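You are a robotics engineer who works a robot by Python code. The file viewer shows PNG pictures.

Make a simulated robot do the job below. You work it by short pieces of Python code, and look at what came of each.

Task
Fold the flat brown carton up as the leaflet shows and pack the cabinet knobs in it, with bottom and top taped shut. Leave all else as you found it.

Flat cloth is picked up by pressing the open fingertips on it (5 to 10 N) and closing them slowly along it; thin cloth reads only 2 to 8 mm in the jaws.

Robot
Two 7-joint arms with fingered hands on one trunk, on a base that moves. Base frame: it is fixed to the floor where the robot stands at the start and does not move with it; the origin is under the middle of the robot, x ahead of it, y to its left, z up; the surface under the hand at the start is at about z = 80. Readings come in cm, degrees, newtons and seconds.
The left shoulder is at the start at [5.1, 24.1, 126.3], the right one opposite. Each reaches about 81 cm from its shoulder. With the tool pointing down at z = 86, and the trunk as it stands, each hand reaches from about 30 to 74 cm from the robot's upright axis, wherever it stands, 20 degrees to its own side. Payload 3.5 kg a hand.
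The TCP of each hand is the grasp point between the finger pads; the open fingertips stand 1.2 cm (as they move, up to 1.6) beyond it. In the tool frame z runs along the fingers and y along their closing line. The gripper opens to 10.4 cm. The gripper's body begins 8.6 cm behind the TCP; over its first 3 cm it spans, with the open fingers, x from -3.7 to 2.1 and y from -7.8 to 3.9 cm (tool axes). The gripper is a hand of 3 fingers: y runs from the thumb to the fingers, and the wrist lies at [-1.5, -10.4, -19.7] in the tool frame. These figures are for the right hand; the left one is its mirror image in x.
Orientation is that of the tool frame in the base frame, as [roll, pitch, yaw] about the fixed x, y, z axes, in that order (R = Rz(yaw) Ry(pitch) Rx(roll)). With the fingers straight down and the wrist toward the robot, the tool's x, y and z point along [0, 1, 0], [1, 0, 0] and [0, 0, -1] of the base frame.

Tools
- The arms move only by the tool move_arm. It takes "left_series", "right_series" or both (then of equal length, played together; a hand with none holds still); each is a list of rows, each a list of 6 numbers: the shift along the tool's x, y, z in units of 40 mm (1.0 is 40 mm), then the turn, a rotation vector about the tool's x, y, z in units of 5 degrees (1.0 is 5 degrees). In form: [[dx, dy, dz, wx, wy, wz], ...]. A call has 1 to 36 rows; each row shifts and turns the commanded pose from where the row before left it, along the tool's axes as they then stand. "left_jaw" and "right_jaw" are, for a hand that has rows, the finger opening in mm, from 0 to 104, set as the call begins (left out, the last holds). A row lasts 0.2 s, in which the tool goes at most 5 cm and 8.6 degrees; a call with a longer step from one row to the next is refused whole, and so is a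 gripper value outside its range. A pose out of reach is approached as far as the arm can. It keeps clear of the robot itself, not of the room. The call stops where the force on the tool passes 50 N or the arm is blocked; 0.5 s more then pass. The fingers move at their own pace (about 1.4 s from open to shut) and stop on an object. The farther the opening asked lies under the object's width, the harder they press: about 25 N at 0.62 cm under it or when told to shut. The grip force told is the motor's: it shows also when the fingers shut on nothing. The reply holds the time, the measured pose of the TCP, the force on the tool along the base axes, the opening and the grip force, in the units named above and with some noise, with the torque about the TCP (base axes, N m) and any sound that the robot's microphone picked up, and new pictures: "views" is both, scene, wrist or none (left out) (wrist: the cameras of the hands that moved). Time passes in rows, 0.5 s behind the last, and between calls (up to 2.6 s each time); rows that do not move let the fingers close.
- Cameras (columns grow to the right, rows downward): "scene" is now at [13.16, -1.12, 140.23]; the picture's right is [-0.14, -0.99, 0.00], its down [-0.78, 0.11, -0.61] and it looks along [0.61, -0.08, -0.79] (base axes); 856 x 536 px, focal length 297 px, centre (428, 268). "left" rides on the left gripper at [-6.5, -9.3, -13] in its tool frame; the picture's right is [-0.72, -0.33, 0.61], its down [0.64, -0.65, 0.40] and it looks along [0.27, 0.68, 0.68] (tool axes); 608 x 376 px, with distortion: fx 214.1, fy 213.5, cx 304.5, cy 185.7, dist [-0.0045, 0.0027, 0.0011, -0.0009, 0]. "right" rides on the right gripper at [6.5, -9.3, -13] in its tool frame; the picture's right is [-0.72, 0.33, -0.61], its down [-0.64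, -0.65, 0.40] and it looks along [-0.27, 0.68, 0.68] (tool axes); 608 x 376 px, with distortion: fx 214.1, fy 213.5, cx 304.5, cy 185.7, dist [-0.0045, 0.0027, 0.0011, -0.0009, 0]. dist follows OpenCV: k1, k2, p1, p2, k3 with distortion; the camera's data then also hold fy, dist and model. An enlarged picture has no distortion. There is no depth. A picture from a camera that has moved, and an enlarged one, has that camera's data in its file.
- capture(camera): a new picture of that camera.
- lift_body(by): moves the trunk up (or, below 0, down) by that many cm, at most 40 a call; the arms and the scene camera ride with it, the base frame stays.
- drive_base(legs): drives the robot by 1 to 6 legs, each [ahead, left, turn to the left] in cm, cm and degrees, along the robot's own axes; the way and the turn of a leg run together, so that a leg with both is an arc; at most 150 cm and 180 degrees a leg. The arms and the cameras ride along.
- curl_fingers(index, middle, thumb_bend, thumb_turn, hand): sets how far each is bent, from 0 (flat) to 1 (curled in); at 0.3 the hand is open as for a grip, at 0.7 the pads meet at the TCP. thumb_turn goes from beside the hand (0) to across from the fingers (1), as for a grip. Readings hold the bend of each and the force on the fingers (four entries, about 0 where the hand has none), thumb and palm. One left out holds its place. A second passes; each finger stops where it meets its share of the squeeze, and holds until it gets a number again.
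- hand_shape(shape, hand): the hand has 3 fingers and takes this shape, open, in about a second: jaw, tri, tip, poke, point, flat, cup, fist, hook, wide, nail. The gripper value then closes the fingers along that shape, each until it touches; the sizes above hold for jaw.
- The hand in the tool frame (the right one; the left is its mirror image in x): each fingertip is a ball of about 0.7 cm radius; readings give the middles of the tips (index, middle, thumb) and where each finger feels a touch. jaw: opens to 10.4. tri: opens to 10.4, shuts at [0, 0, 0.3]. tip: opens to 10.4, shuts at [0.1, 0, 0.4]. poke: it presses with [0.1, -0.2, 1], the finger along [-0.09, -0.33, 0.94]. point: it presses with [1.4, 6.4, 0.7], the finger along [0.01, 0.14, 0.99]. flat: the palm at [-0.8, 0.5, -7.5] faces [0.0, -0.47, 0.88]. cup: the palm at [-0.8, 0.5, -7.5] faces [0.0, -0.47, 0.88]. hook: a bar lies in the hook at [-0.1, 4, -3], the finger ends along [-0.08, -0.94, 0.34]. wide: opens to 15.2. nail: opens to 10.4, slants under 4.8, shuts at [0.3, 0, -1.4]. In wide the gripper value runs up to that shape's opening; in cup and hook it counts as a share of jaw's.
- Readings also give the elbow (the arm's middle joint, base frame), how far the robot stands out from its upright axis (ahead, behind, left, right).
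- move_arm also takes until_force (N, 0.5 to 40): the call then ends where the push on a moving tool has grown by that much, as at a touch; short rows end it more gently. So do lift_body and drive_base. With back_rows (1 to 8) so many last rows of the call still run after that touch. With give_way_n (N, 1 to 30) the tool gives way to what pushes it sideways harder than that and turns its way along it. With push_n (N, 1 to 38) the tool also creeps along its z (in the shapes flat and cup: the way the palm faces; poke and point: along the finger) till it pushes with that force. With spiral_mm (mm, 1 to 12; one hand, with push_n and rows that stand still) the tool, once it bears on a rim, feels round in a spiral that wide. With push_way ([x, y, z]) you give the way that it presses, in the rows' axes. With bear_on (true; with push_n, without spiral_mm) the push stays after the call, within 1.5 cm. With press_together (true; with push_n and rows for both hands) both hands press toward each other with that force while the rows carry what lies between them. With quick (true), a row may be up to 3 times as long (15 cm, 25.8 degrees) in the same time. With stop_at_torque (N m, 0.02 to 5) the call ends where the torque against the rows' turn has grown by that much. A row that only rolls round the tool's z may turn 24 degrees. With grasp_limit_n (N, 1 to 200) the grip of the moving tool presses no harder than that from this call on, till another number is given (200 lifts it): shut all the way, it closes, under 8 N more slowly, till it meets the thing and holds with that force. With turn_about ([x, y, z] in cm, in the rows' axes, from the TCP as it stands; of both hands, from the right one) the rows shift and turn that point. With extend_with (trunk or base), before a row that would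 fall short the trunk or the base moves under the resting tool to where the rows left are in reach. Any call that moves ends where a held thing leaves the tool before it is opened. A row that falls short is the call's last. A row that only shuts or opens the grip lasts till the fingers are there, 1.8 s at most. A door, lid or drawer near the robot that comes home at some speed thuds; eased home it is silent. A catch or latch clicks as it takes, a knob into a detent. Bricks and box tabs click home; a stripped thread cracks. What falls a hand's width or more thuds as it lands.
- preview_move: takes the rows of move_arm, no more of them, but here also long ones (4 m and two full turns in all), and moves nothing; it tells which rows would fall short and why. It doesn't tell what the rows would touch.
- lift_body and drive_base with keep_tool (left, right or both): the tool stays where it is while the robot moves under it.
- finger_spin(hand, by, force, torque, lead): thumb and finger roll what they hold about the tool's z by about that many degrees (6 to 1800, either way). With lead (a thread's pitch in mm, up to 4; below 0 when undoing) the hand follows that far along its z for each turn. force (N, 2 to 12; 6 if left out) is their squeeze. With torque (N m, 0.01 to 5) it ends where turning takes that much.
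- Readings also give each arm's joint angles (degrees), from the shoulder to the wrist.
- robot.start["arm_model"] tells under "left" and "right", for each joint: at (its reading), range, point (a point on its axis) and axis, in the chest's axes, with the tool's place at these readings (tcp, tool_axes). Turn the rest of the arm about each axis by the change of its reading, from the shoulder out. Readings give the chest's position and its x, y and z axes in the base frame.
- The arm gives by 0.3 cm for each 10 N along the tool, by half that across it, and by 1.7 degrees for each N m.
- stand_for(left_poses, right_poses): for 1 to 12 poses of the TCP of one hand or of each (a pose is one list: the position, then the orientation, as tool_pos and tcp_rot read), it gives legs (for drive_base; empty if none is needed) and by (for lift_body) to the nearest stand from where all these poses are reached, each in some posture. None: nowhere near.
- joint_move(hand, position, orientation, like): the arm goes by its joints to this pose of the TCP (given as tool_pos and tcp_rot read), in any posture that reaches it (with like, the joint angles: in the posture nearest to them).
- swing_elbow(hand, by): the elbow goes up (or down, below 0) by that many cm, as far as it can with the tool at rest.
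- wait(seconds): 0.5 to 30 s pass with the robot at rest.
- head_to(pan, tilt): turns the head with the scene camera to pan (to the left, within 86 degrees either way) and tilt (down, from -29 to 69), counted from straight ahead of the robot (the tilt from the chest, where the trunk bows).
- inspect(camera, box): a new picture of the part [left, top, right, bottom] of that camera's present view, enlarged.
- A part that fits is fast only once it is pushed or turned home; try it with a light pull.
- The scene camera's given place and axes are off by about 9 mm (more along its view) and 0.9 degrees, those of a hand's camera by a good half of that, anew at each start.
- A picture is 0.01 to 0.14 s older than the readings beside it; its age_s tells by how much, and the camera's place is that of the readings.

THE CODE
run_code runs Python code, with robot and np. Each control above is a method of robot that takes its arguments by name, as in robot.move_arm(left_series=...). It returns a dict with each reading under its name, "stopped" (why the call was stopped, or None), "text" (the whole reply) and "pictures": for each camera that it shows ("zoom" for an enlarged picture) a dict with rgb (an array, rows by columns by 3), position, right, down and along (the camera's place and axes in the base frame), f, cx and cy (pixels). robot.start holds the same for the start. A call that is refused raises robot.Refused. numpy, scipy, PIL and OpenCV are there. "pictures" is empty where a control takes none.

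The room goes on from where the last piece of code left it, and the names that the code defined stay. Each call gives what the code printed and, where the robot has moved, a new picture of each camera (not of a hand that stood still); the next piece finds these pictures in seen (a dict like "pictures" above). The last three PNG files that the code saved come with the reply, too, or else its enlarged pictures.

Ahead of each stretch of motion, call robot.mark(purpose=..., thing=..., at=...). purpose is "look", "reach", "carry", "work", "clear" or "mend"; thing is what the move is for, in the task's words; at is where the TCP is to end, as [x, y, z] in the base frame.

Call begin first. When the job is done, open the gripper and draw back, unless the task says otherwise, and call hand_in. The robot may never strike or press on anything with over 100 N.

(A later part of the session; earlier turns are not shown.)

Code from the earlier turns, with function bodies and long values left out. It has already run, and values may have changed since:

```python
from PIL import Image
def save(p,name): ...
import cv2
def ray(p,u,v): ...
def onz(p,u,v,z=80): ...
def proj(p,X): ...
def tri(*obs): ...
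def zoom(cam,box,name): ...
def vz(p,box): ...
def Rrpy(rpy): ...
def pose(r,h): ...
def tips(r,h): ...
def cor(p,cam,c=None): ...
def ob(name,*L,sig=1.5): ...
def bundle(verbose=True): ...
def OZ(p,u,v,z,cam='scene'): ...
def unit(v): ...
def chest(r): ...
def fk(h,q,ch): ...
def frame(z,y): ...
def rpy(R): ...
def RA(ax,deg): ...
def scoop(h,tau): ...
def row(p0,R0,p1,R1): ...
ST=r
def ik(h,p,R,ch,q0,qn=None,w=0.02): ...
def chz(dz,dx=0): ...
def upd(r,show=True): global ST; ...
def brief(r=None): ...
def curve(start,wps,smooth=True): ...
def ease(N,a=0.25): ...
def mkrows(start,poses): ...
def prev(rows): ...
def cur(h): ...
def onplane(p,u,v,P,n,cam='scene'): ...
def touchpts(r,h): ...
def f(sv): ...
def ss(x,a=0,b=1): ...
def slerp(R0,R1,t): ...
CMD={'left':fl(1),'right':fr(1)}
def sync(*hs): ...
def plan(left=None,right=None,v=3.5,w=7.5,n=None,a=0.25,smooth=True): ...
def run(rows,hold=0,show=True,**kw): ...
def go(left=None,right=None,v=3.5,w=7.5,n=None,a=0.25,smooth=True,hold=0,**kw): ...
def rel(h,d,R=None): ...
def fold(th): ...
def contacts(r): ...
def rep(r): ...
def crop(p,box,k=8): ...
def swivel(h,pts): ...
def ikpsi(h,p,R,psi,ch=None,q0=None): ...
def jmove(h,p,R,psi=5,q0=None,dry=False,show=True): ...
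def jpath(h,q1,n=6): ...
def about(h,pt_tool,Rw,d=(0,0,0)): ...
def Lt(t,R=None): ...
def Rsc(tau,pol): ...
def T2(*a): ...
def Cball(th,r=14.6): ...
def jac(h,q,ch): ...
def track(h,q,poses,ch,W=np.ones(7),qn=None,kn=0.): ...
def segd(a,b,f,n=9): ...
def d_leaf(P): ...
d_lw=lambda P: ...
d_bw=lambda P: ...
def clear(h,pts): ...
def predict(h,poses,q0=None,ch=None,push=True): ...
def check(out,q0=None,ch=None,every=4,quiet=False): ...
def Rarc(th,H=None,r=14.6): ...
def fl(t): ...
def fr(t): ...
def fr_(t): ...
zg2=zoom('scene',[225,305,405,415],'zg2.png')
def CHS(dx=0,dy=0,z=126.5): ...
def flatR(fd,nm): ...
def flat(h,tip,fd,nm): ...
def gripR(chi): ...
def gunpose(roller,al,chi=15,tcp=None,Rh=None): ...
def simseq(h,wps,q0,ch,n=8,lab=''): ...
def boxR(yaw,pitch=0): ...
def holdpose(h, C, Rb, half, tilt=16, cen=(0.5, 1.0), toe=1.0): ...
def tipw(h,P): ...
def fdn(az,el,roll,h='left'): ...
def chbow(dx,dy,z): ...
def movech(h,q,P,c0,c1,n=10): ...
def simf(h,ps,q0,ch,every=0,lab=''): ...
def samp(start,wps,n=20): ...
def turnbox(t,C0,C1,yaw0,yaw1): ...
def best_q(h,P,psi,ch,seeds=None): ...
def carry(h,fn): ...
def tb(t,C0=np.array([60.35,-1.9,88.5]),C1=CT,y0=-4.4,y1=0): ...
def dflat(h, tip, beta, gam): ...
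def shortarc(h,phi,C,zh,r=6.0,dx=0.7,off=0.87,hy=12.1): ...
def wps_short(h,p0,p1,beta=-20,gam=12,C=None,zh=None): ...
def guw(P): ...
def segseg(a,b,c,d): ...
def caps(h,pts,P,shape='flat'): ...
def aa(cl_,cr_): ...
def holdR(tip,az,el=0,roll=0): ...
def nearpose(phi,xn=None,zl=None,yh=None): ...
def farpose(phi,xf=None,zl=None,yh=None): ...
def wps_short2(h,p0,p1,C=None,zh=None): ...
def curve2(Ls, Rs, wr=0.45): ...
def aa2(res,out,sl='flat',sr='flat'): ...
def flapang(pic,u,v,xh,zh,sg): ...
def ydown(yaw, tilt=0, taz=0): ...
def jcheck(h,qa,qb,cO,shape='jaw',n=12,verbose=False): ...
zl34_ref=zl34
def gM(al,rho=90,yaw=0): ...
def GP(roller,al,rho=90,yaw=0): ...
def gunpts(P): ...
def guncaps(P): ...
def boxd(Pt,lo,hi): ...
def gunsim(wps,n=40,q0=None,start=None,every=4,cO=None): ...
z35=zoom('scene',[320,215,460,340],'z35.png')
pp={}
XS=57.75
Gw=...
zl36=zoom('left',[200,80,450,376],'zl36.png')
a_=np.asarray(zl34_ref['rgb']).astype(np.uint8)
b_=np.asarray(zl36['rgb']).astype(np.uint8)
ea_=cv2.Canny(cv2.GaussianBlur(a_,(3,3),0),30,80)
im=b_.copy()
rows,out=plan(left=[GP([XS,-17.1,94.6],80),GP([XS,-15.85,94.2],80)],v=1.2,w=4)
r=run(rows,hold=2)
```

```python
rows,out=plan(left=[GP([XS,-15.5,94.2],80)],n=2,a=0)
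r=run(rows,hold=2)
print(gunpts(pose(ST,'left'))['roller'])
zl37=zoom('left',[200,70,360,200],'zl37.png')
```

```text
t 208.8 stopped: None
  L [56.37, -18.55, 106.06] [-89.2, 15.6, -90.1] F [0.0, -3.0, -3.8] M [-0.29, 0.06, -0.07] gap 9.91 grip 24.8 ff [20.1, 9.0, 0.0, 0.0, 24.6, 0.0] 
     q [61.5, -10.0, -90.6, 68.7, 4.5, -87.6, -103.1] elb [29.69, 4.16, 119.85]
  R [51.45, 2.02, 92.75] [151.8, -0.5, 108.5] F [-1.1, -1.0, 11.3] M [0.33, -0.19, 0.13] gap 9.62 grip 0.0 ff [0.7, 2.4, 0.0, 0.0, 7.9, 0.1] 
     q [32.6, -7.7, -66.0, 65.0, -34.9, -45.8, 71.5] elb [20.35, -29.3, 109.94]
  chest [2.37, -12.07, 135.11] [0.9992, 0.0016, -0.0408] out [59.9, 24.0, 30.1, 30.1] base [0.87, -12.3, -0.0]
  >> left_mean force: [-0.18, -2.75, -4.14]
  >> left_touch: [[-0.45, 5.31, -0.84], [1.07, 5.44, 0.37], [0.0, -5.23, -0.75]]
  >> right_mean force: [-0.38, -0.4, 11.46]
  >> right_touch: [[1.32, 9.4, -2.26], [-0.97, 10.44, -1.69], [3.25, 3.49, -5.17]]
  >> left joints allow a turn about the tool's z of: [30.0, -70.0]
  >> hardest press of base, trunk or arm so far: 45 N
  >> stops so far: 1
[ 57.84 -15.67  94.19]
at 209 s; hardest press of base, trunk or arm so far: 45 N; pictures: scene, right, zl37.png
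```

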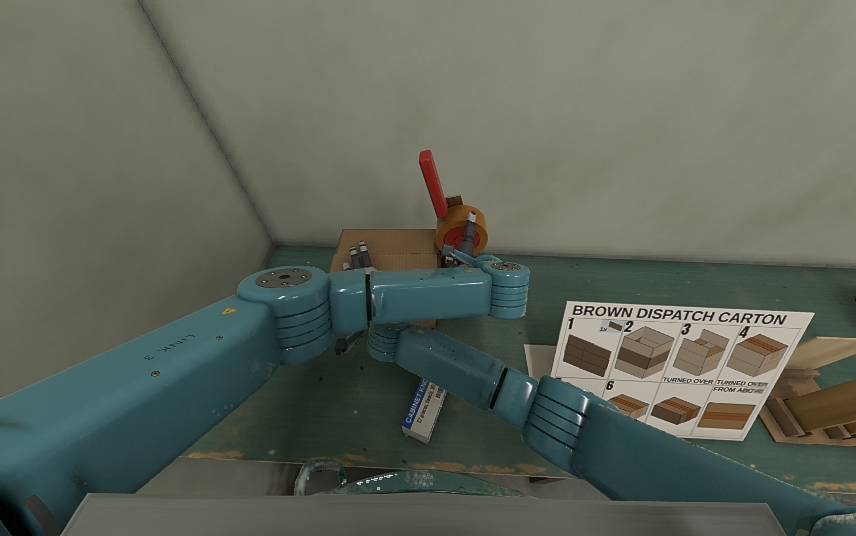

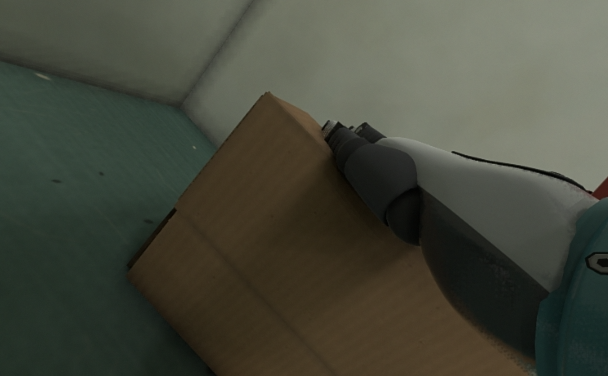

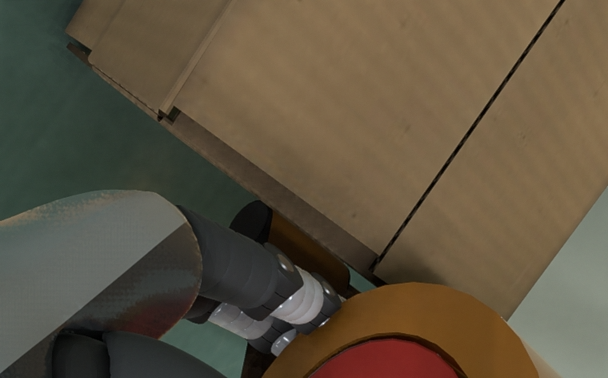

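```python
robot.mark(purpose='work',thing='tape: roll it up the end wall and along the bottom seam',at=[float(x) for x in GP([XS,-7,99.7],72)[0]])
rows,out=plan(left=[GP([XS,-15.35,94.4],80),GP([XS,-15.35,97.8],80)],v=0.7,a=0.15,smooth=False)
r=run(rows,hold=2)
print(gunpts(pose(ST,'left'))['roller'])
zl38=zoom('left',[190,70,350,200],'zl38.png')
```

```text
t 210.9 stopped: None
  L [56.31, -18.41, 109.58] [-89.4, 15.3, -90.2] F [1.0, -4.7, -4.4] M [-0.51, 0.07, -0.02] gap 9.91 grip 25.2 ff [20.1, 8.7, 0.0, 0.0, 23.0, 0.0] 
     q [64.4, -8.6, -87.9, 74.1, 6.7, -91.7, -105.4] elb [30.33, 4.76, 121.16]
  R [51.32, 1.84, 92.81] [151.6, -0.5, 108.8] F [-0.5, 0.7, 11.7] M [0.32, -0.28, 0.11] gap 0.0 grip 0.0 ff [1.0, 2.6, 0.0, 0.0, 8.6, 0.0] 
     q [32.6, -7.8, -66.1, 65.0, -35.2, -45.7, 71.7] elb [20.35, -29.3, 109.94]
  chest [2.37, -12.07, 135.11] [0.9992, 0.0016, -0.0408] out [59.9, 24.0, 30.0, 30.1] base [0.87, -12.29, -0.0]
  >> left_mean force: [0.07, -3.91, -4.53]
  >> left_touch: [[-0.57, 5.36, -0.81], [1.17, 5.4, 0.4], [0.06, -5.3, -0.67]]
  >> right_mean force: [-0.67, 0.57, 11.58]
  >> right_touch: [[1.12, 9.28, -2.08], [-1.13, 10.33, -1.52], [3.05, 3.47, -5.07]]
  >> left joints allow a turn about the tool's z of: [40.0, -90.0]
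  >> hardest press of base, trunk or arm so far: 45 N
  >> stops so far: 1
[ 57.74 -15.59  97.69]
at 211 s; hardest press of base, trunk or arm so far: 45 N; pictures: scene, right, left, zl38.png
```

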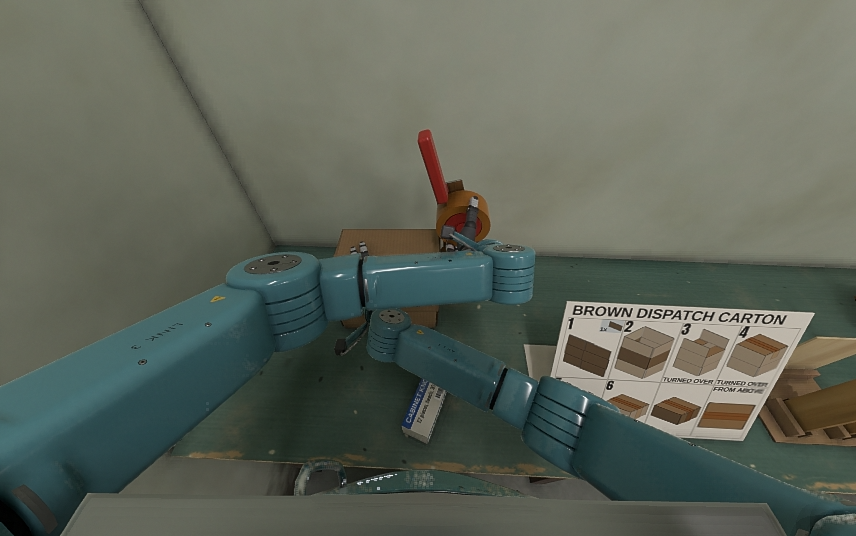

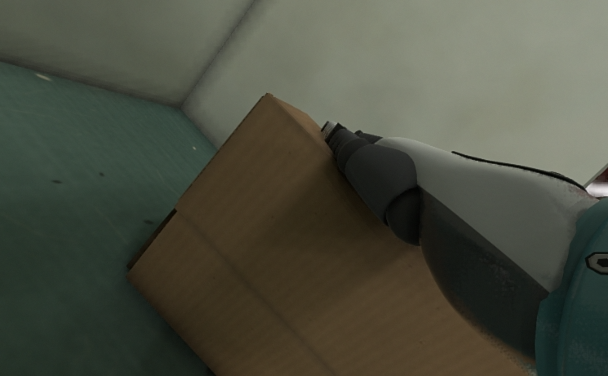

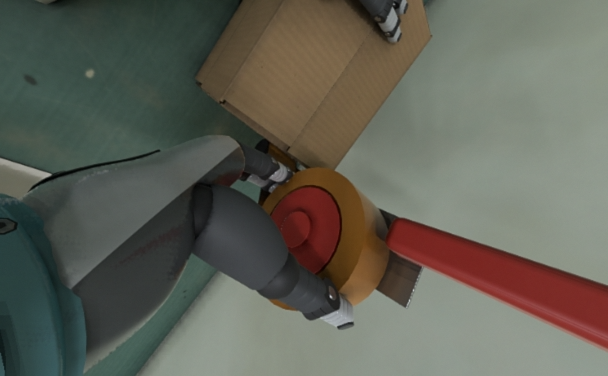

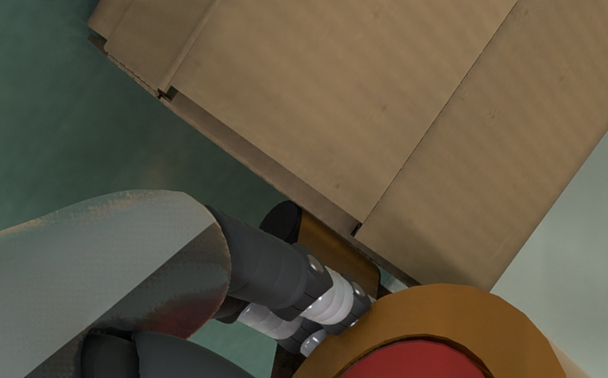

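```python
pts_=[(-15.35,98.4,80),(-15.15,99.1,80),(-14.6,99.55,80),(-13.9,99.7,79.5),(-12,99.7,78),(-8.5,99.7,74)]
Gw=[GP([XS-0.02*(y_+15),y_,z_],al) for y_,z_,al in pts_]
rows,out=plan(left=Gw,v=0.6,a=0.1); print(len(rows['left']))
r=run(rows,hold=2)
print(gunpts(pose(ST,'left'))['roller'])
zl39=zoom('left',[170,40,380,230],'zl39.png'); z39=zoom('scene',[330,190,480,300],'z39.png')
```

```text
19
t 215.2 stopped: None
  L [56.16, -10.05, 111.91] [-89.1, 9.9, -90.3] F [0.1, -0.1, 2.1] M [-0.02, 0.03, 0.0] gap 9.54 grip 25.1 ff [17.7, 6.2, 0.1, 0.0, 24.6, 0.0] 
     q [64.5, 9.5, -84.2, 96.8, 8.2, -93.6, -104.4] elb [31.35, 14.39, 121.22]
  R [51.43, 1.82, 92.69] [151.9, -0.5, 108.8] F [0.0, 0.9, 11.0] M [0.23, -0.13, 0.11] gap 0.0 grip 0.1 ff [1.7, 1.6, 0.0, 0.0, 6.9, 0.0] 
     q [32.6, -7.8, -66.0, 64.9, -34.7, -45.7, 71.4] elb [20.7, -29.42, 110.09]
  chest [2.32, -12.03, 135.11] [0.9992, 0.0016, -0.0404] out [59.9, 24.0, 31.5, 30.0] base [0.87, -12.29, -0.0]
  >> left_mean force: [-0.44, -0.89, 2.66]
  >> left_touch: [[-0.57, 5.08, -0.85], [0.88, 5.21, 0.4], [-0.21, -5.42, -0.68]]
  >> right_mean force: [0.02, -0.21, 10.02]
  >> right_touch: [[1.24, 9.31, -1.88], [-1.04, 10.24, -1.38], [2.29, 0.8, -6.48]]
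  >> left joints allow a turn about the tool's z of: [100.0, -110.0]
  >> heard: rip, rip
  >> hardest press of base, trunk or arm so far: 45 N
  >> stops so far: 1
[57.66 -8.36 99.82]
at 215 s; hardest press of base, trunk or arm so far: 45 N; pictures: scene, left, zl39.png, z39.png
```

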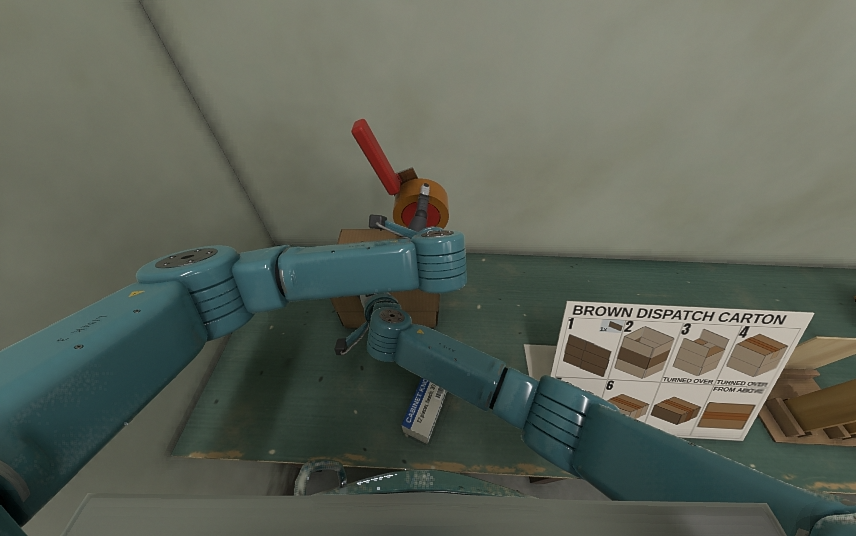

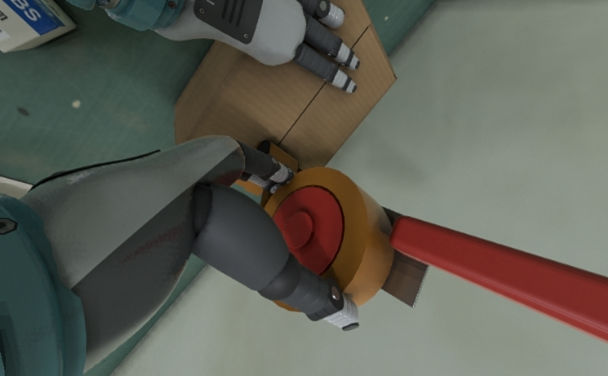

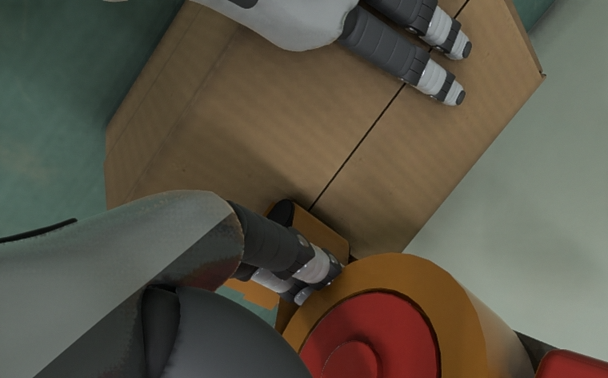

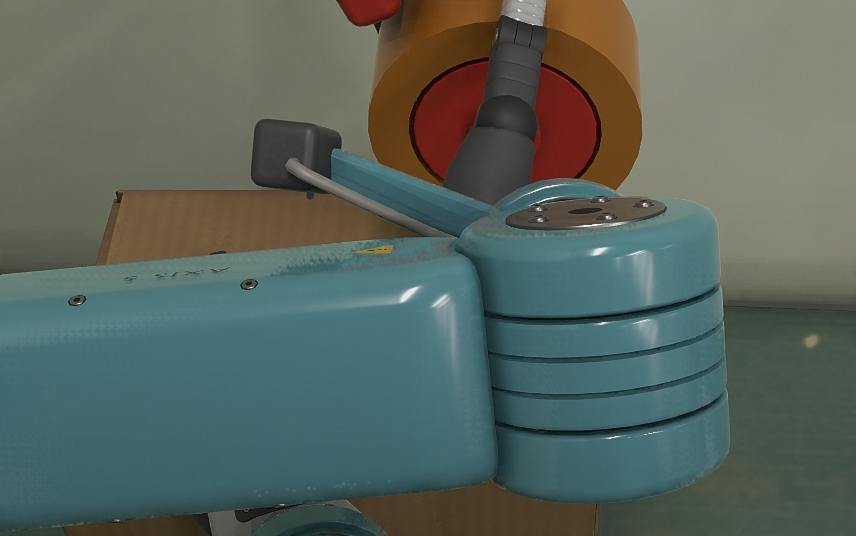

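```python
def seamx(y_): return XS-0.02*(y_+15)
Gw=[GP([seamx(-4.2),-4.2,99.65],68)]
rows,out=plan(left=Gw,v=0.8,a=0.15); res=check(out,quiet=True)
ptsR=fk('right',np.array(ST['right_joint angles']),chest(ST))[2]; cR=caps('right',ptsR,pose(ST,'right'))
print('aa',aa(caps('left',res['left'][-1][3],out['left'][-1],'jaw')+guncaps(out['left'][-1])[:1],cR))
r=run(rows,hold=0)
sync('right'); t0=tipw('right',CMD['right']); print(t0)
Rw=[holdR(t0+[-0.6,-0.2,0.6],19,2),holdR([54.5,0.2,100.3],25,4),holdR([51.9,-2.0,100.1],30,6),holdR([51.8,-2.1,98.6],30,7)]
rowsR,outR=plan(right=Rw,v=2.0,w=4); resR=check(outR,every=3)
ptsL=fk('left',np.array(ST['left_joint angles']),chest(ST))[2]; cL=caps('left',ptsL,pose(ST,'left'),'jaw')+guncaps(pose(ST,'left'))[:1]
print([round(float(aa(cL,caps('right',x[3],P))[0]),1) for x,P in zip(resR['right'],outR['right'])])
zl40=zoom('left',[170,40,380,230],'zl40.png')
```

```text
left min clearance {'lwall': 11.9, 'leaf': 22.4, 'bwall': 34.0, 'bench': 34.1} max err 0.0 0.0
aa (np.float64(3.2108247052274437), 'roller', 'palm')
t 217.3 stopped: None
  L [56.04, -4.64, 112.06] [-89.0, 3.7, -90.0] F [0.5, -1.1, 2.9] M [-0.08, 0.02, -0.04] gap 10.07 grip 25.3 ff [17.1, 6.7, 0.0, 0.0, 24.4, 0.0] 
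     q [62.5, 21.4, -81.3, 107.0, 9.0, -88.8, -101.9] elb [30.01, 20.54, 120.74]
  R [51.43, 1.81, 92.68] [152.0, -0.5, 108.7] F [0.2, -1.1, 10.6] M [0.23, -0.1, 0.16] gap 0.0 grip 0.1 ff [1.4, 1.9, 0.0, 0.0, 7.0, 0.0] 
     q [32.7, -7.7, -66.0, 64.9, -34.6, -45.8, 71.3] elb [20.7, -29.42, 110.09]
  chest [2.32, -12.03, 135.11] [0.9992, 0.0016, -0.0404] out [59.9, 24.0, 38.1, 30.0] base [0.87, -12.29, -0.0]
  >> left_touch: [[-0.61, 5.16, -0.89], [0.96, 5.32, 0.43], [-0.09, -5.34, -0.68]]
  >> right_touch: [[1.16, 9.38, -1.94], [-1.2, 10.47, -1.53], [2.39, 0.8, -6.48]]
  >> left joints allow a turn about the tool's z of: [80.0, -140.0]
  >> heard: rip
  >> hardest press of base, trunk or arm so far: 45 N
  >> stops so far: 1
[59.83  3.42 99.4 ]
r 2 [48.8  0.1 93.9] [ 38   1 -76  78 -23 -54  71] psi 43 elb [ 22.4 -33.6 110.8] wr [ 32.7  -7.8 107.3] 
r 5 [44.8 -3.9 94.2] [ 38  13 -81  95 -17 -56  69] psi 51 elb [ 22.4 -39.9 111. ] wr [ 30.  -13.1 108.2] 
r 8 [43.3 -5.7 92.9] [ 38  17 -82  98 -14 -54  68] psi 54 elb [ 22.1 -42.2 111.2] wr [ 29.4 -15.5 107.6] 
right min clearance {'lwall': 38.5, 'leaf': 11.3, 'bwall': 36.5, 'bench': 19.7} max err 0.0 0.0
[3.4, 3.2, 3.1, 2.6, 2.2, 1.7, 1.7, 1.8, 2.0]
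at 217 s; hardest press of base, trunk or arm so far: 45 N; pictures: scene, left, zl40.png
```

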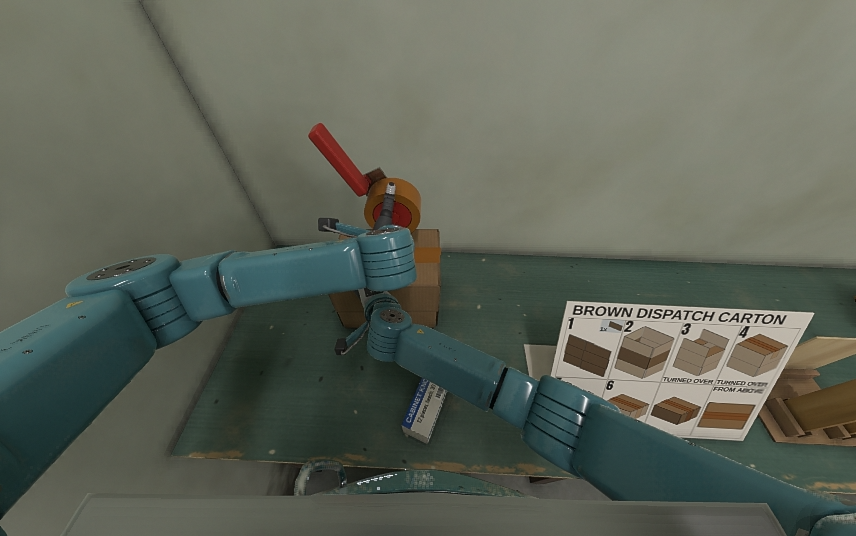

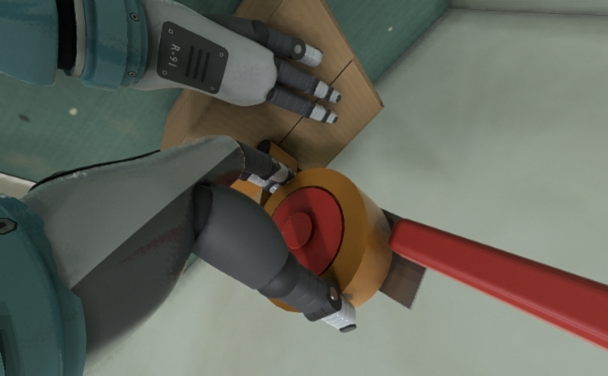

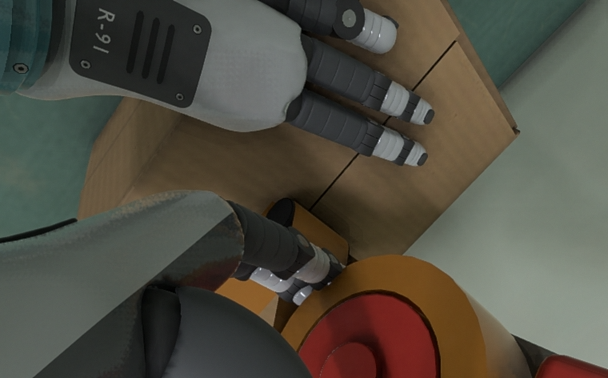

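```python
YE=9.75; ZT=98.7
def endpath(ye,zt,xf,D=5.9,al=40,press=0.3):
    R_=1.22-press; p_=[(ye-5,zt+1.22-.27,al+10),(ye-1.2,zt+1.22-.27,al+2),(ye-0.2,zt+0.9,al),(ye+0.55,zt+0.45,al),(ye+R_,zt-0.4,al),(ye+R_,zt-2,al),(ye+R_,zt-D,al)]
    return [GP([xf(y_),y_,z_],a_) for y_,z_,a_ in p_]
Gw=endpath(YE,ZT,seamx)
PRn=Rw[-1]; qRn=resR['right'][-1]; cRn=caps('right',qRn[3],PRn)
for psi in (None,35,20):
    q0=None if psi is None else ikpsi('left',*CMD['left'],psi,None,ST['left_joint angles'])[0]
    if psi: ptsL=fk('left',q0,chest(ST))[2]; print(np.round(q0),np.round(ptsL[3],1),aa(caps('left',ptsL,CMD['left'],'jaw'),cR))
    q=gunsim(Gw+[GP([seamx(YE),YE+1.3,ZT-5.9],62)],30,q0=q0,every=5,cO=cRn)
```

```text
4 rol [57.5 -0.1 99.6] hend [ 58.  14. 126.] [ 59  35 -77 114  11 -79 -99] psi 72 elb [ 27.  27. 121.] wr [ 36.   1. 122.] aa 1.2 roller fing box -0.7 
9 rol [57.4  4.  99.6] hend [ 58.  22. 124.] [ 56  47 -73 118  14 -65 -96] psi 76 elb [ 23.  32. 122.] wr [ 36.   8. 122.] aa 3.6 plate fing box -0.7 
14 rol [57.3  8.  99.7] hend [ 57.  29. 121.] [ 52  59 -70 118  18 -48 -93] psi 82 elb [ 18.  37. 124.] wr [ 36.  15. 121.] aa 6.5 plate fing box -0.6 
19 rol [57.2 10.7 95.6] hend [ 57.  33. 116.] [ 46  62 -69 112  13 -36 -89] psi 86 elb [ 16.  37. 124.] wr [ 36.  19. 117.] aa 9.0 plate fing box -0.2 
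24 rol [57.2 11.6 92.2] hend [ 57.  31. 115.] [ 44  58 -71 109   7 -41 -92] psi 85 elb [ 17.  36. 122.] wr [ 36.  17. 114.] aa 10.6 roll fing box 0.8 
29 rol [57.3 11.  92.8] hend [ 57.  24. 120.] [  49   50  -75  112    5  -60 -100] psi 79 elb [ 20.  33. 121.] wr [ 36.  11. 115.] aa 8.0 roll fing box 0.1 
max elb y 38.0 max hend y 32.8
[  37.   11.  -52.  106.  -10.  -88. -131.] [ 22.9  15.4 111.4] (np.float64(3.831167717248532), 'fing', 'hand')
4 rol [57.5 -0.1 99.6] hend [ 58.  14. 126.] [  34   22  -46  114    0  -81 -127] psi 40 elb [ 21.  22. 112.] wr [ 36.   1. 122.] aa 1.2 roller fing box -0.7 
9 rol [57.4  4.  99.6] hend [ 58.  22. 124.] [  28   32  -37  118   11  -71 -126] psi 44 elb [ 18.  27. 112.] wr [ 36.   8. 122.] aa 3.6 plate fing box -0.7 
14 rol [57.3  8.  99.7] hend [ 57.  29. 121.] [  22   42  -28  118   23  -58 -125] psi 51 elb [ 14.  31. 114.] wr [ 36.  15. 121.] aa 6.5 plate fing box -0.6 
19 rol [57.2 10.7 95.6] hend [ 57.  33. 116.] [  15   45  -26  112   27  -45 -127] psi 56 elb [ 12.  33. 114.] wr [ 36.  19. 117.] aa 9.0 plate fing box -0.2 
24 rol [57.2 11.6 92.2] hend [ 57.  31. 115.] [  15   41  -29  109   17  -47 -129] psi 53 elb [ 12.  31. 113.] wr [ 36.  17. 114.] aa 10.6 roll fing box 0.8 
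29 rol [57.3 11.  92.8] hend [ 57.  24. 120.] [  20   35  -35  112    4  -62 -132] psi 47 elb [ 14.  28. 111.] wr [ 36.  11. 115.] aa 8.0 roll fing box 0.1 
max elb y 33.2 max hend y 32.8
[  29.    3.  -41.  106.  -17.  -85. -143.] [ 19.6  11.5 108.9] (np.float64(3.831167717248532), 'fing', 'hand')
4 rol [57.5 -0.1 99.6] hend [ 58.  14. 126.] [  29   17  -40  114   -3  -81 -134] psi 32 elb [ 19.  19. 110.] wr [ 36.   1. 122.] aa 1.2 roller fing box -0.7 
9 rol [57.4  4.  99.6] hend [ 58.  22. 124.] [  24   26  -30  118    9  -72 -133] psi 36 elb [ 17.  24. 110.] wr [ 36.   8. 122.] aa 3.6 plate fing box -0.7 
14 rol [57.3  8.  99.7] hend [ 57.  29. 121.] [  18   35  -20  118   23  -61 -134] psi 42 elb [ 13.  28. 111.] wr [ 36.  15. 121.] aa 6.5 plate fing box -0.6 
19 rol [57.2 10.7 95.6] hend [ 57.  33. 116.] [  11   38  -17  112   29  -49 -138] psi 46 elb [ 11.  30. 111.] wr [ 36.  19. 117.] aa 9.0 plate fing box -0.2 
24 rol [57.2 11.6 92.2] hend [ 57.  31. 115.] [  11   35  -20  109   19  -50 -139] psi 44 elb [ 11.  28. 110.] wr [ 36.  17. 114.] aa 10.6 roll fing box 0.8 
29 rol [57.3 11.  92.8] hend [ 57.  24. 120.] [  15   29  -27  112    3  -63 -141] psi 38 elb [ 13.  25. 109.] wr [ 36.  11. 115.] aa 8.0 roll fing box 0.1 
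max elb y 30.4 max hend y 32.8
at 217 s; hardest press of base, trunk or arm so far: 45 N; pictures: none, as the robot has not moved
```

```python
Rw=[holdR(t0+[-0.6,-0.2,0.5],19,2),holdR([54.3,0.3,100.2],25,4),holdR([51.8,-2.0,100.0],30,6),holdR([51.6,-2.1,98.7],30,7),holdR([51.6,-2.1,98.55],30,7)]
Lw=[GP([seamx(-4.1),-4.1,99.58],68),GP([seamx(-3.9),-3.9,99.58],67.5),GP([seamx(-3.3),-3.3,99.58],66.5),GP([seamx(-2.5),-2.5,99.62],65),GP([seamx(-0.5),-0.5,99.66],62)]
F=curve2(Lw,Rw,wr=0.3); rows,out=plan(left=F['left'],right=F['right'],v=1.3,w=3,a=0.15); print(len(rows['left'])); res=check(out,quiet=True)
print(min(aa(caps('left',a[3],P,'jaw')+guncaps(P)[:1],caps('right',b[3],Q)) for a,b,P,Q in zip(res['left'],res['right'],out['left'],out['right'])),max(a[3][3][1] for a in res['left']))
robot.mark(purpose='work',thing='tape: roll it along the bottom seam',at=[float(x) for x in out['left'][-1][0]])
r=run(rows)
zl41=zoom('left',[170,40,380,230],'zl41.png')
qq,e,ea,pts=ikpsi('left',*CMD['left'],15,None,ST['left_joint angles']); print(np.round(qq),np.round(pts[3],1))
```

```text
16
left min clearance {'lwall': 6.6, 'leaf': 27.7, 'bwall': 34.4, 'bench': 34.1} max err 0.0 0.0
right min clearance {'lwall': 38.4, 'leaf': 11.3, 'bwall': 36.4, 'bench': 19.4} max err 0.0 0.0
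arm-arm 3.3
(np.float64(1.2549771189814716), 'roller', 'fing') 25.82726661303799
t 221.0 stopped: None
  L [55.9, 0.37, 112.01] [-89.2, -2.2, -90.1] F [-0.3, 0.1, 4.6] M [-0.29, -0.02, 0.02] gap 9.88 grip 25.1 ff [16.8, 6.7, 0.0, 0.0, 26.5, 0.1] 
     q [60.3, 32.4, -78.1, 113.8, 10.7, -81.4, -99.7] elb [27.24, 25.91, 121.01]
  R [43.01, -5.77, 93.13] [158.2, 0.2, 119.8] F [1.3, 0.8, 9.2] M [0.46, -0.66, -0.01] gap 0.0 grip 0.1 ff [5.2, 4.9, 0.1, 0.0, 0.1, 0.0] 
     q [32.3, 16.4, -75.6, 98.7, -15.6, -53.0, 61.0] elb [20.08, -41.89, 109.37]
  chest [2.35, -11.99, 135.03] [0.9992, 0.0016, -0.0404] out [56.4, 24.0, 44.2, 36.0] base [0.87, -12.29, -0.0]
  >> left_touch: [[-0.67, 5.12, -0.84], [0.97, 5.29, 0.42], [-0.23, -5.26, -0.77]]
  >> right_touch: [[1.2, 9.74, -2.29], [-1.12, 10.7, -1.92], -]
  >> left joints allow a turn about the tool's z of: [90.0, -190.0]
  >> right joints allow a turn about the tool's z of: [50.0, -150.0]
  >> heard: rip
  >> hardest press of base, trunk or arm so far: 45 N
  >> stops so far: 1
[  22.    5.  -30.  113.  -11.  -81. -149.] [ 17.   13.3 107.5]
at 221 s; hardest press of base, trunk or arm so far: 45 N; pictures: scene, right, left, zl41.png
```

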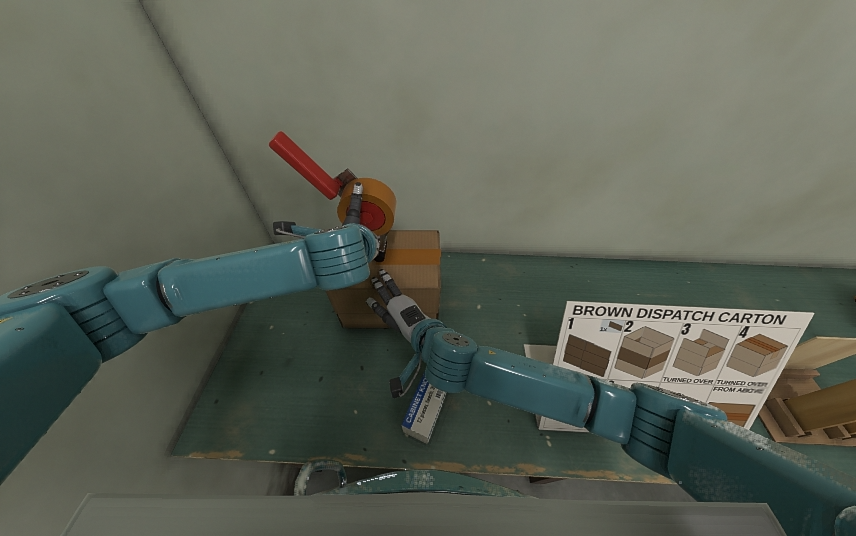

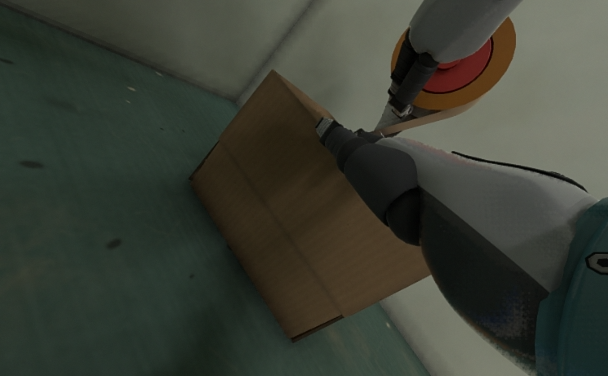

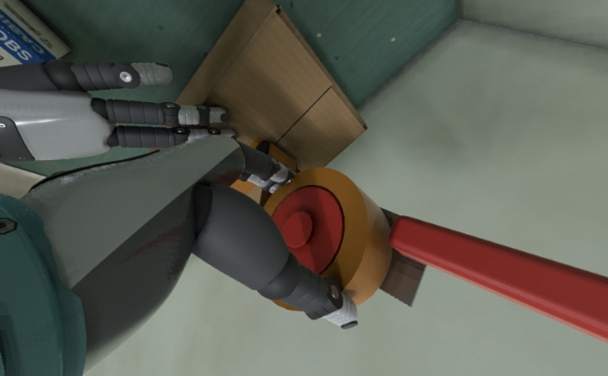

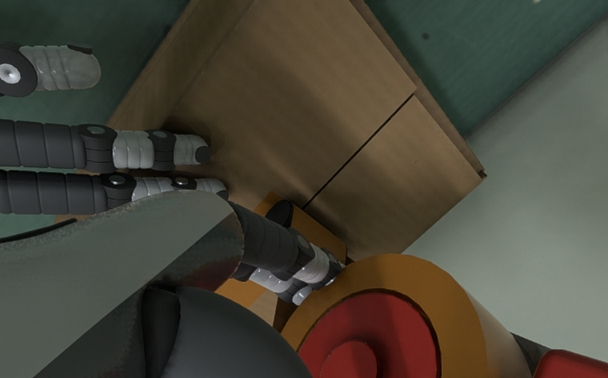

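```python
print('far corner',OZ(zl41,486,177,98.5,'left'),'seam end',OZ(zl41,414,92,98.8,'left'),'wall edge',OZ(zl41,420,84,98.4,'left'),'near corner',OZ(seen['left'],277,6,98.5,'left'),'seam at roller',OZ(zl41,306,207,98.8,'left'))
print('roller',gunpts(pose(ST,'left'))['roller'])
r=robot.swing_elbow(hand='left',by=-13); upd(r)
z41=zoom('scene',[320,200,460,330],'z41.png')
```

```text
far corner [65.25  9.56 98.5 ] seam end [56.22  9.06 98.8 ] wall edge [56.37  9.59 98.4 ] near corner [47.58  9.45 98.5 ] seam at roller [56.65  0.03 98.8 ]
roller [57.36 -0.51 99.83]
t 222.4 stopped: None
  L [55.88, 0.35, 112.02] [-89.0, -2.3, -90.4] F [-1.5, -0.5, 3.5] M [-0.24, 0.02, 0.0] gap 9.87 grip 24.8 ff [17.0, 7.8, 0.0, 0.0, 26.5, 0.0] 
     q [25.8, 11.0, -35.5, 113.9, -8.0, -82.0, -141.5] elb [18.41, 16.39, 108.33]
  R [43.16, -5.61, 93.52] [157.5, 0.3, 119.8] F [1.5, 1.3, 13.3] M [0.44, -0.85, 0.07] gap 0.0 grip 0.1 ff [6.4, 6.2, 0.0, 0.0, 0.1, 0.0] 
     q [32.2, 16.4, -75.5, 98.8, -16.4, -52.6, 61.3] elb [19.79, -41.84, 109.44]
  chest [2.37, -12.0, 135.05] [0.9992, 0.0017, -0.0399] out [56.4, 24.0, 34.6, 36.0] base [0.87, -12.29, -0.0]
  >> left_touch: [[-0.58, 5.19, -0.73], [0.97, 5.29, 0.4], [0.01, -5.41, -0.61]]
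  >> right_touch: [[1.2, 9.35, -1.95], [-1.12, 10.52, -1.58], -]
  >> hardest press of base, trunk or arm so far: 45 N
  >> stops so far: 1
at 222 s; hardest press of base, trunk or arm so far: 45 N; pictures: scene, z41.png
```

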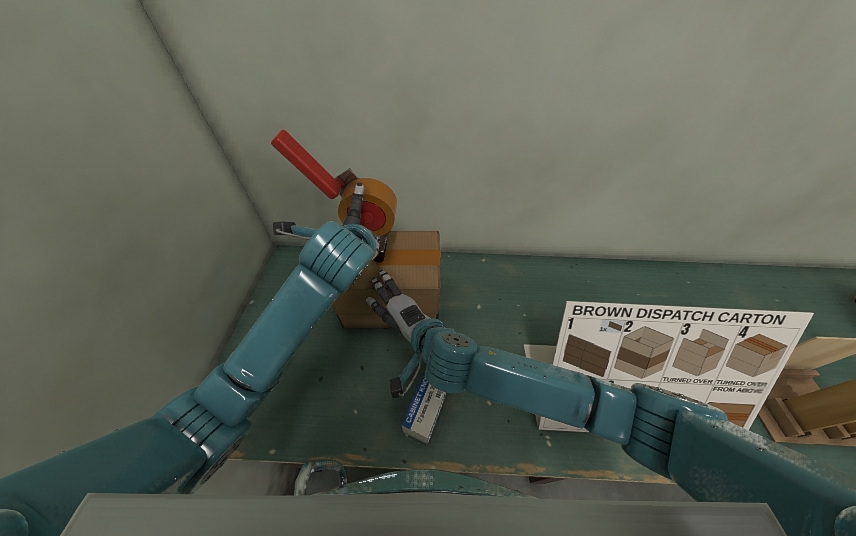

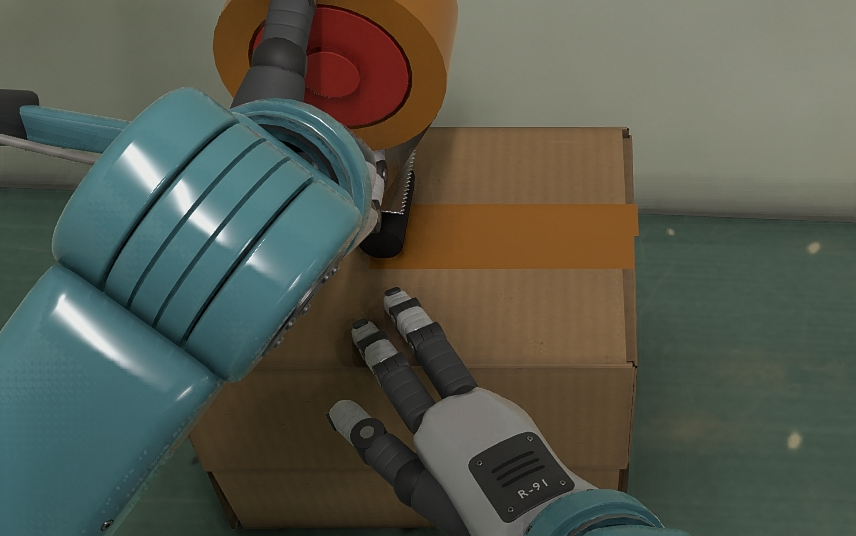

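```python
for nm,(u,v,z) in dict(c2R=(635,366,98.7),c2m=(300,365,98.7),fcR=(629,128,98.8),fcm=(430,127,98.8),tn=(500,268,98.9),tf=(500,204,98.9),tn2=(380,268,98.9),c1L=(205,471,88.5),c1R=(628,468,88.5)).items(): print(nm,np.round(OZ(z41,u,v,z),2))
def seamx(y_): return 57.0-0.035*y_
YE=9.65
Gw=endpath(YE,ZT,seamx,D=5.9,al=40)
ptsR=fk('right',np.array(ST['right_joint angles']),chest(ST))[2]; cR=caps('right',ptsR,pose(ST,'right'))
q=gunsim(Gw+[GP([seamx(YE),YE+1.3,ZT-5.9],62)],30,every=5)
```

```text
c2R [ 48.15 -14.5   98.7 ]
c2m [47.82  2.65 98.7 ]
fcR [ 65.59 -14.34  98.8 ]
fcm [65.35 -2.36 98.8 ]
tn [54.35 -7.22 98.9 ]
tf [59.08 -6.94 98.9 ]
tn2 [54.19 -0.71 98.9 ]
c1L [47.43  9.75 88.5 ]
c1R [ 48.15 -14.55  88.5 ]
4 rol [57.   2.7 99.6] hend [ 57.  19. 125.] [  22   19  -28  118    3  -77 -140] psi 27 elb [ 16.  20. 108.] wr [ 36.   5. 122.] aa 2.5 roller fing box -0.7 
9 rol [56.8  6.1 99.7] hend [ 57.  26. 122.] [  17   25  -19  120   15  -69 -140] psi 31 elb [ 14.  24. 109.] wr [ 36.  12. 121.] aa 4.7 plate fing box -0.6 
14 rol [56.7  9.7 99.5] hend [ 57.  32. 120.] [  12   32  -11  118   29  -60 -142] psi 36 elb [ 11.  27. 110.] wr [ 35.  18. 120.] aa 7.6 plate fing box -0.8 
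19 rol [56.6 10.6 93.3] hend [ 57.  33. 114.] [   7   31  -11  110   28  -49 -147] psi 38 elb [  9.  27. 109.] wr [ 35.  19. 114.] aa 9.7 plate fing box -0.3 
24 rol [56.6 11.6 92.2] hend [ 57.  30. 116.] [   8   28  -15  111   17  -54 -147] psi 35 elb [ 10.  26. 108.] wr [ 35.  16. 114.] aa 9.8 roll fing box 0.7 
29 rol [56.7 11.  92.8] hend [ 57.  24. 120.] [  12   23  -22  113    2  -63 -148] psi 30 elb [ 11.  23. 108.] wr [ 35.  11. 115.] aa 7.4 roll fing box 0.0 
max elb y 27.8 max hend y 32.7
at 222 s; hardest press of base, trunk or arm so far: 45 N; pictures: none, as the robot has not moved
```

```python
def seamx(y_): return 56.9-0.033*y_
Gall=endpath(YE,ZT,seamx,D=1.6,al=40,press=0.35)[:5]+[GP([seamx(10.5),YE+0.87,ZT-1.6],40)]
rows,out=plan(left=Gall,v=0.75,w=3,a=0.1); print(len(rows['left']))
robot.mark(purpose='work',thing='tape: along the bottom seam and down the left end wall',at=[float(x) for x in GP([seamx(10.5),YE+0.87,ZT-5.9],40)[0]])
r=run(rows,hold=2)
print('roller',gunpts(pose(ST,'left'))['roller'])
z42=zoom('scene',[290,190,460,330],'z42.png'); zl42=zoom('left',[170,60,380,250],'zl42.png')
```

```text
31
t 226.0 stopped: stopped in row 16 (left hand): the held thing left the tool; the commanded pose is now the measured one
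  L [55.3, 8.13, 111.46] [-89.3, -14.0, -90.1] F [0.2, -0.7, 0.4] M [0.01, 0.01, 0.04] gap 7.95 grip 0.1 ff [0.1, 0.0, 0.0, 0.0, 0.0, 0.0] 
     q [19.6, 24.4, -24.5, 120.2, 10.2, -72.2, -137.5] elb [15.21, 23.38, 109.14]
  R [43.24, -5.65, 93.73] [156.2, 0.5, 120.2] F [1.0, 1.5, 6.9] M [0.2, -0.42, 0.09] gap 9.58 grip 0.0 ff [1.3, 5.0, 0.1, 0.0, 0.0, 0.1] 
     q [31.8, 16.6, -75.3, 99.3, -18.0, -51.9, 61.6] elb [19.79, -41.7, 109.55]
  chest [2.43, -11.94, 135.1] [0.9992, 0.0017, -0.0408] out [55.9, 24.0, 42.4, 36.1] base [0.87, -12.29, -0.0]
  >> right_touch: [[1.13, 9.04, -1.69], [-1.07, 10.04, -1.12], -]
  >> left joints allow a turn about the tool's z of: [120.0, -130.0]
  >> heard: rip, snap, thud
  >> hardest press of base, trunk or arm so far: 45 N
  >> stops so far: 1
  >> stopped in row 16 (left hand): the held thing left the tool; the commanded pose is now the measured one
roller [56.74  4.77 99.71]
at 226 s; hardest press of base, trunk or arm so far: 45 N; pictures: scene, right, left, z42.png, zl42.png
```

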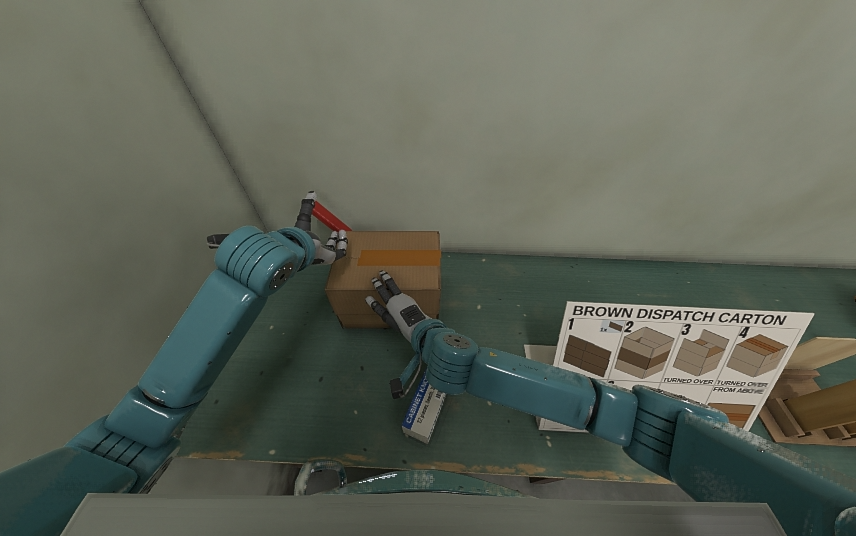

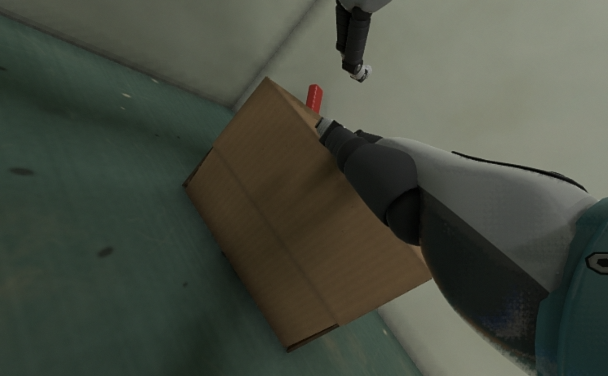

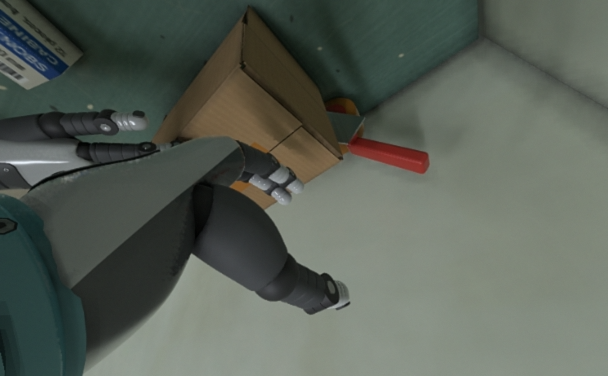

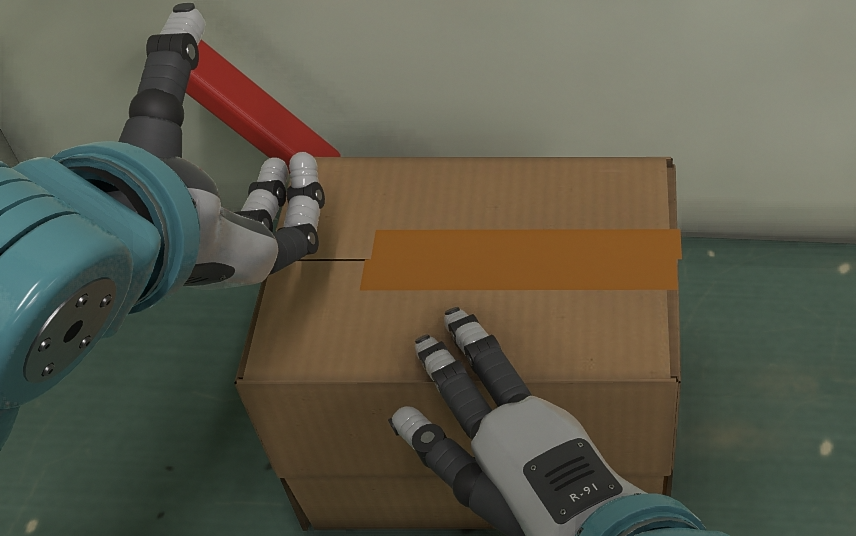

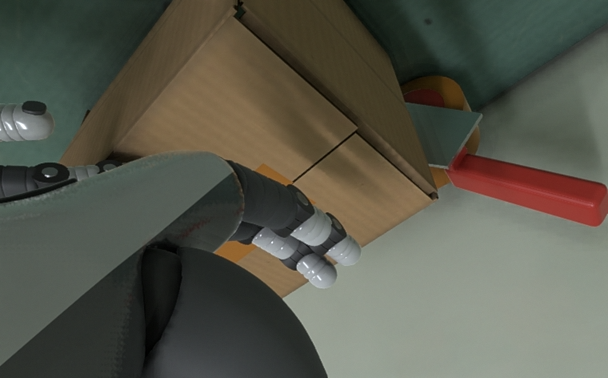

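```python
cl=robot.capture(camera='left')['pictures']['left']; cr=robot.capture(camera='right')['pictures']['right']
zl43=zoom('left',[310,80,440,190],'zl43.png'); zr43=zoom('right',[260,50,390,150],'zr43.png'); z43=zoom('scene',[285,175,385,255],'z43.png')
```

```text
at 226 s; hardest press of base, trunk or arm so far: 45 N; pictures: zl43.png, zr43.png, z43.png
```

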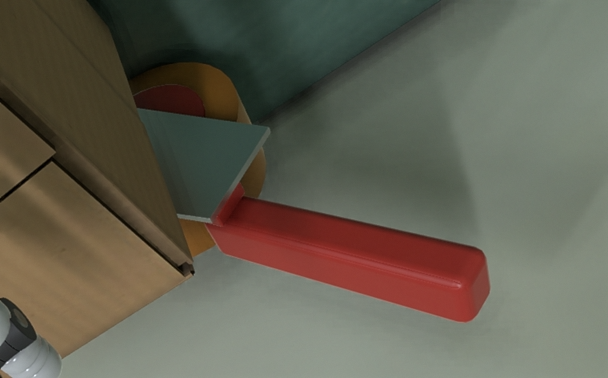

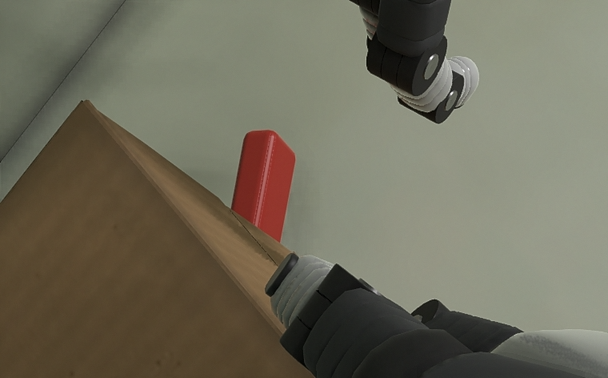

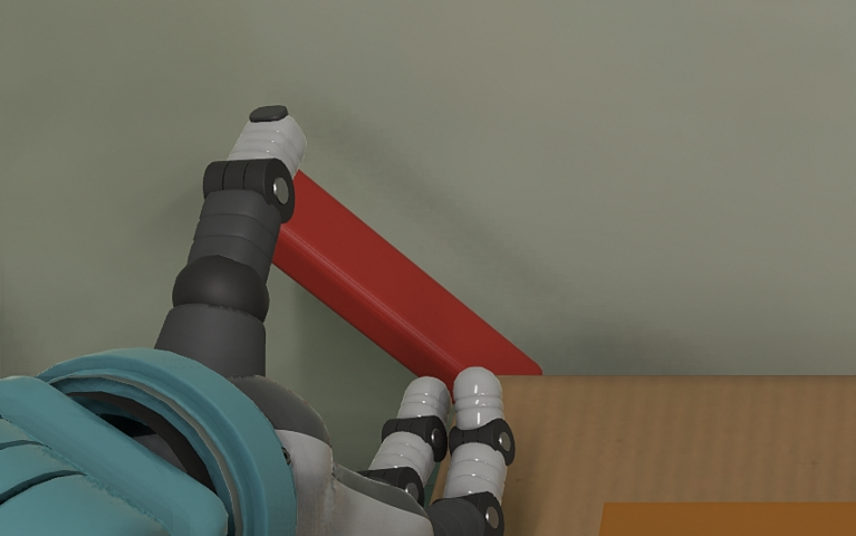

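```python
print('plate corners', guw(OZ(zg2,399,242,80.35)), guw(OZ(zg2,384,378,80.35)))
for nm,(u,v,z) in dict(hTR=(398,275,84.1),hTL=(45,316,84.1),hBLtop=(33,362,84.0),hBRtop=(388,326,84.0),hbotL=(72,392,81.5),hbotR=(412,353,81.5)).items(): print(nm,guw(OZ(zg2,u,v,z)))
print('end',T2((zl43,'left',478,284),(zr43,'right',268,146)))
# handle axis: planes from the three cameras
def plane(pic,cam,a,b):
    o,d1=ray(cor(pic,cam),*a); _,d2=ray(cor(pic,cam),*b); n_=unit(np.cross(d1,d2)); return o,n_
pls=[plane(zl43,'left',(232,223),(470,284)),plane(z43,'scene',(285,215),(480,375)),plane(zr43,'right',(268,160),(256,225))]
N=np.array([p_[1] for p_ in pls]); print(np.round(N,2)); dvec=np.linalg.svd(N)[2][-1]; print('dir',dvec,np.linalg.svd(N)[1])
for (u,v) in ((232,223),(478,284)):
    o,d=ray(cor(zl43,'left'),u,v)
    for k in (1,2): t=((pls[k][0]-o)@pls[k][1])/(d@pls[k][1]); print((u,v),k,np.round(o+d*t,1))
```

```text
plate corners [18.67  5.91  0.35] [18.11  0.34  0.35]
hTR [17.    2.94  4.1 ]
hTL [29.81  1.87  4.1 ]
hBLtop [29.69  0.2   4.  ]
hBRtop [17.    1.02  4.  ]
hbotL [29.35 -0.1   1.5 ]
hbotR [16.8   0.87  1.5 ]
end (array([ 71.66,  18.4 , 101.13]), [0.03, 0.03])
[[ 0.38 -0.73  0.57]
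 [-0.66  0.62 -0.43]
 [-0.42  0.71 -0.57]]
dir [-0.14 -0.66 -0.74] [1.71 0.26 0.01]
(232, 223) 1 [70.3 10.6 92.2]
(232, 223) 2 [73.3  9.9 89.5]
(478, 284) 1 [ 72.   18.4 101. ]
(478, 284) 2 [ 73.7  18.5 100. ]
at 226 s; hardest press of base, trunk or arm so far: 45 N; pictures: none, as the robot has not moved
```

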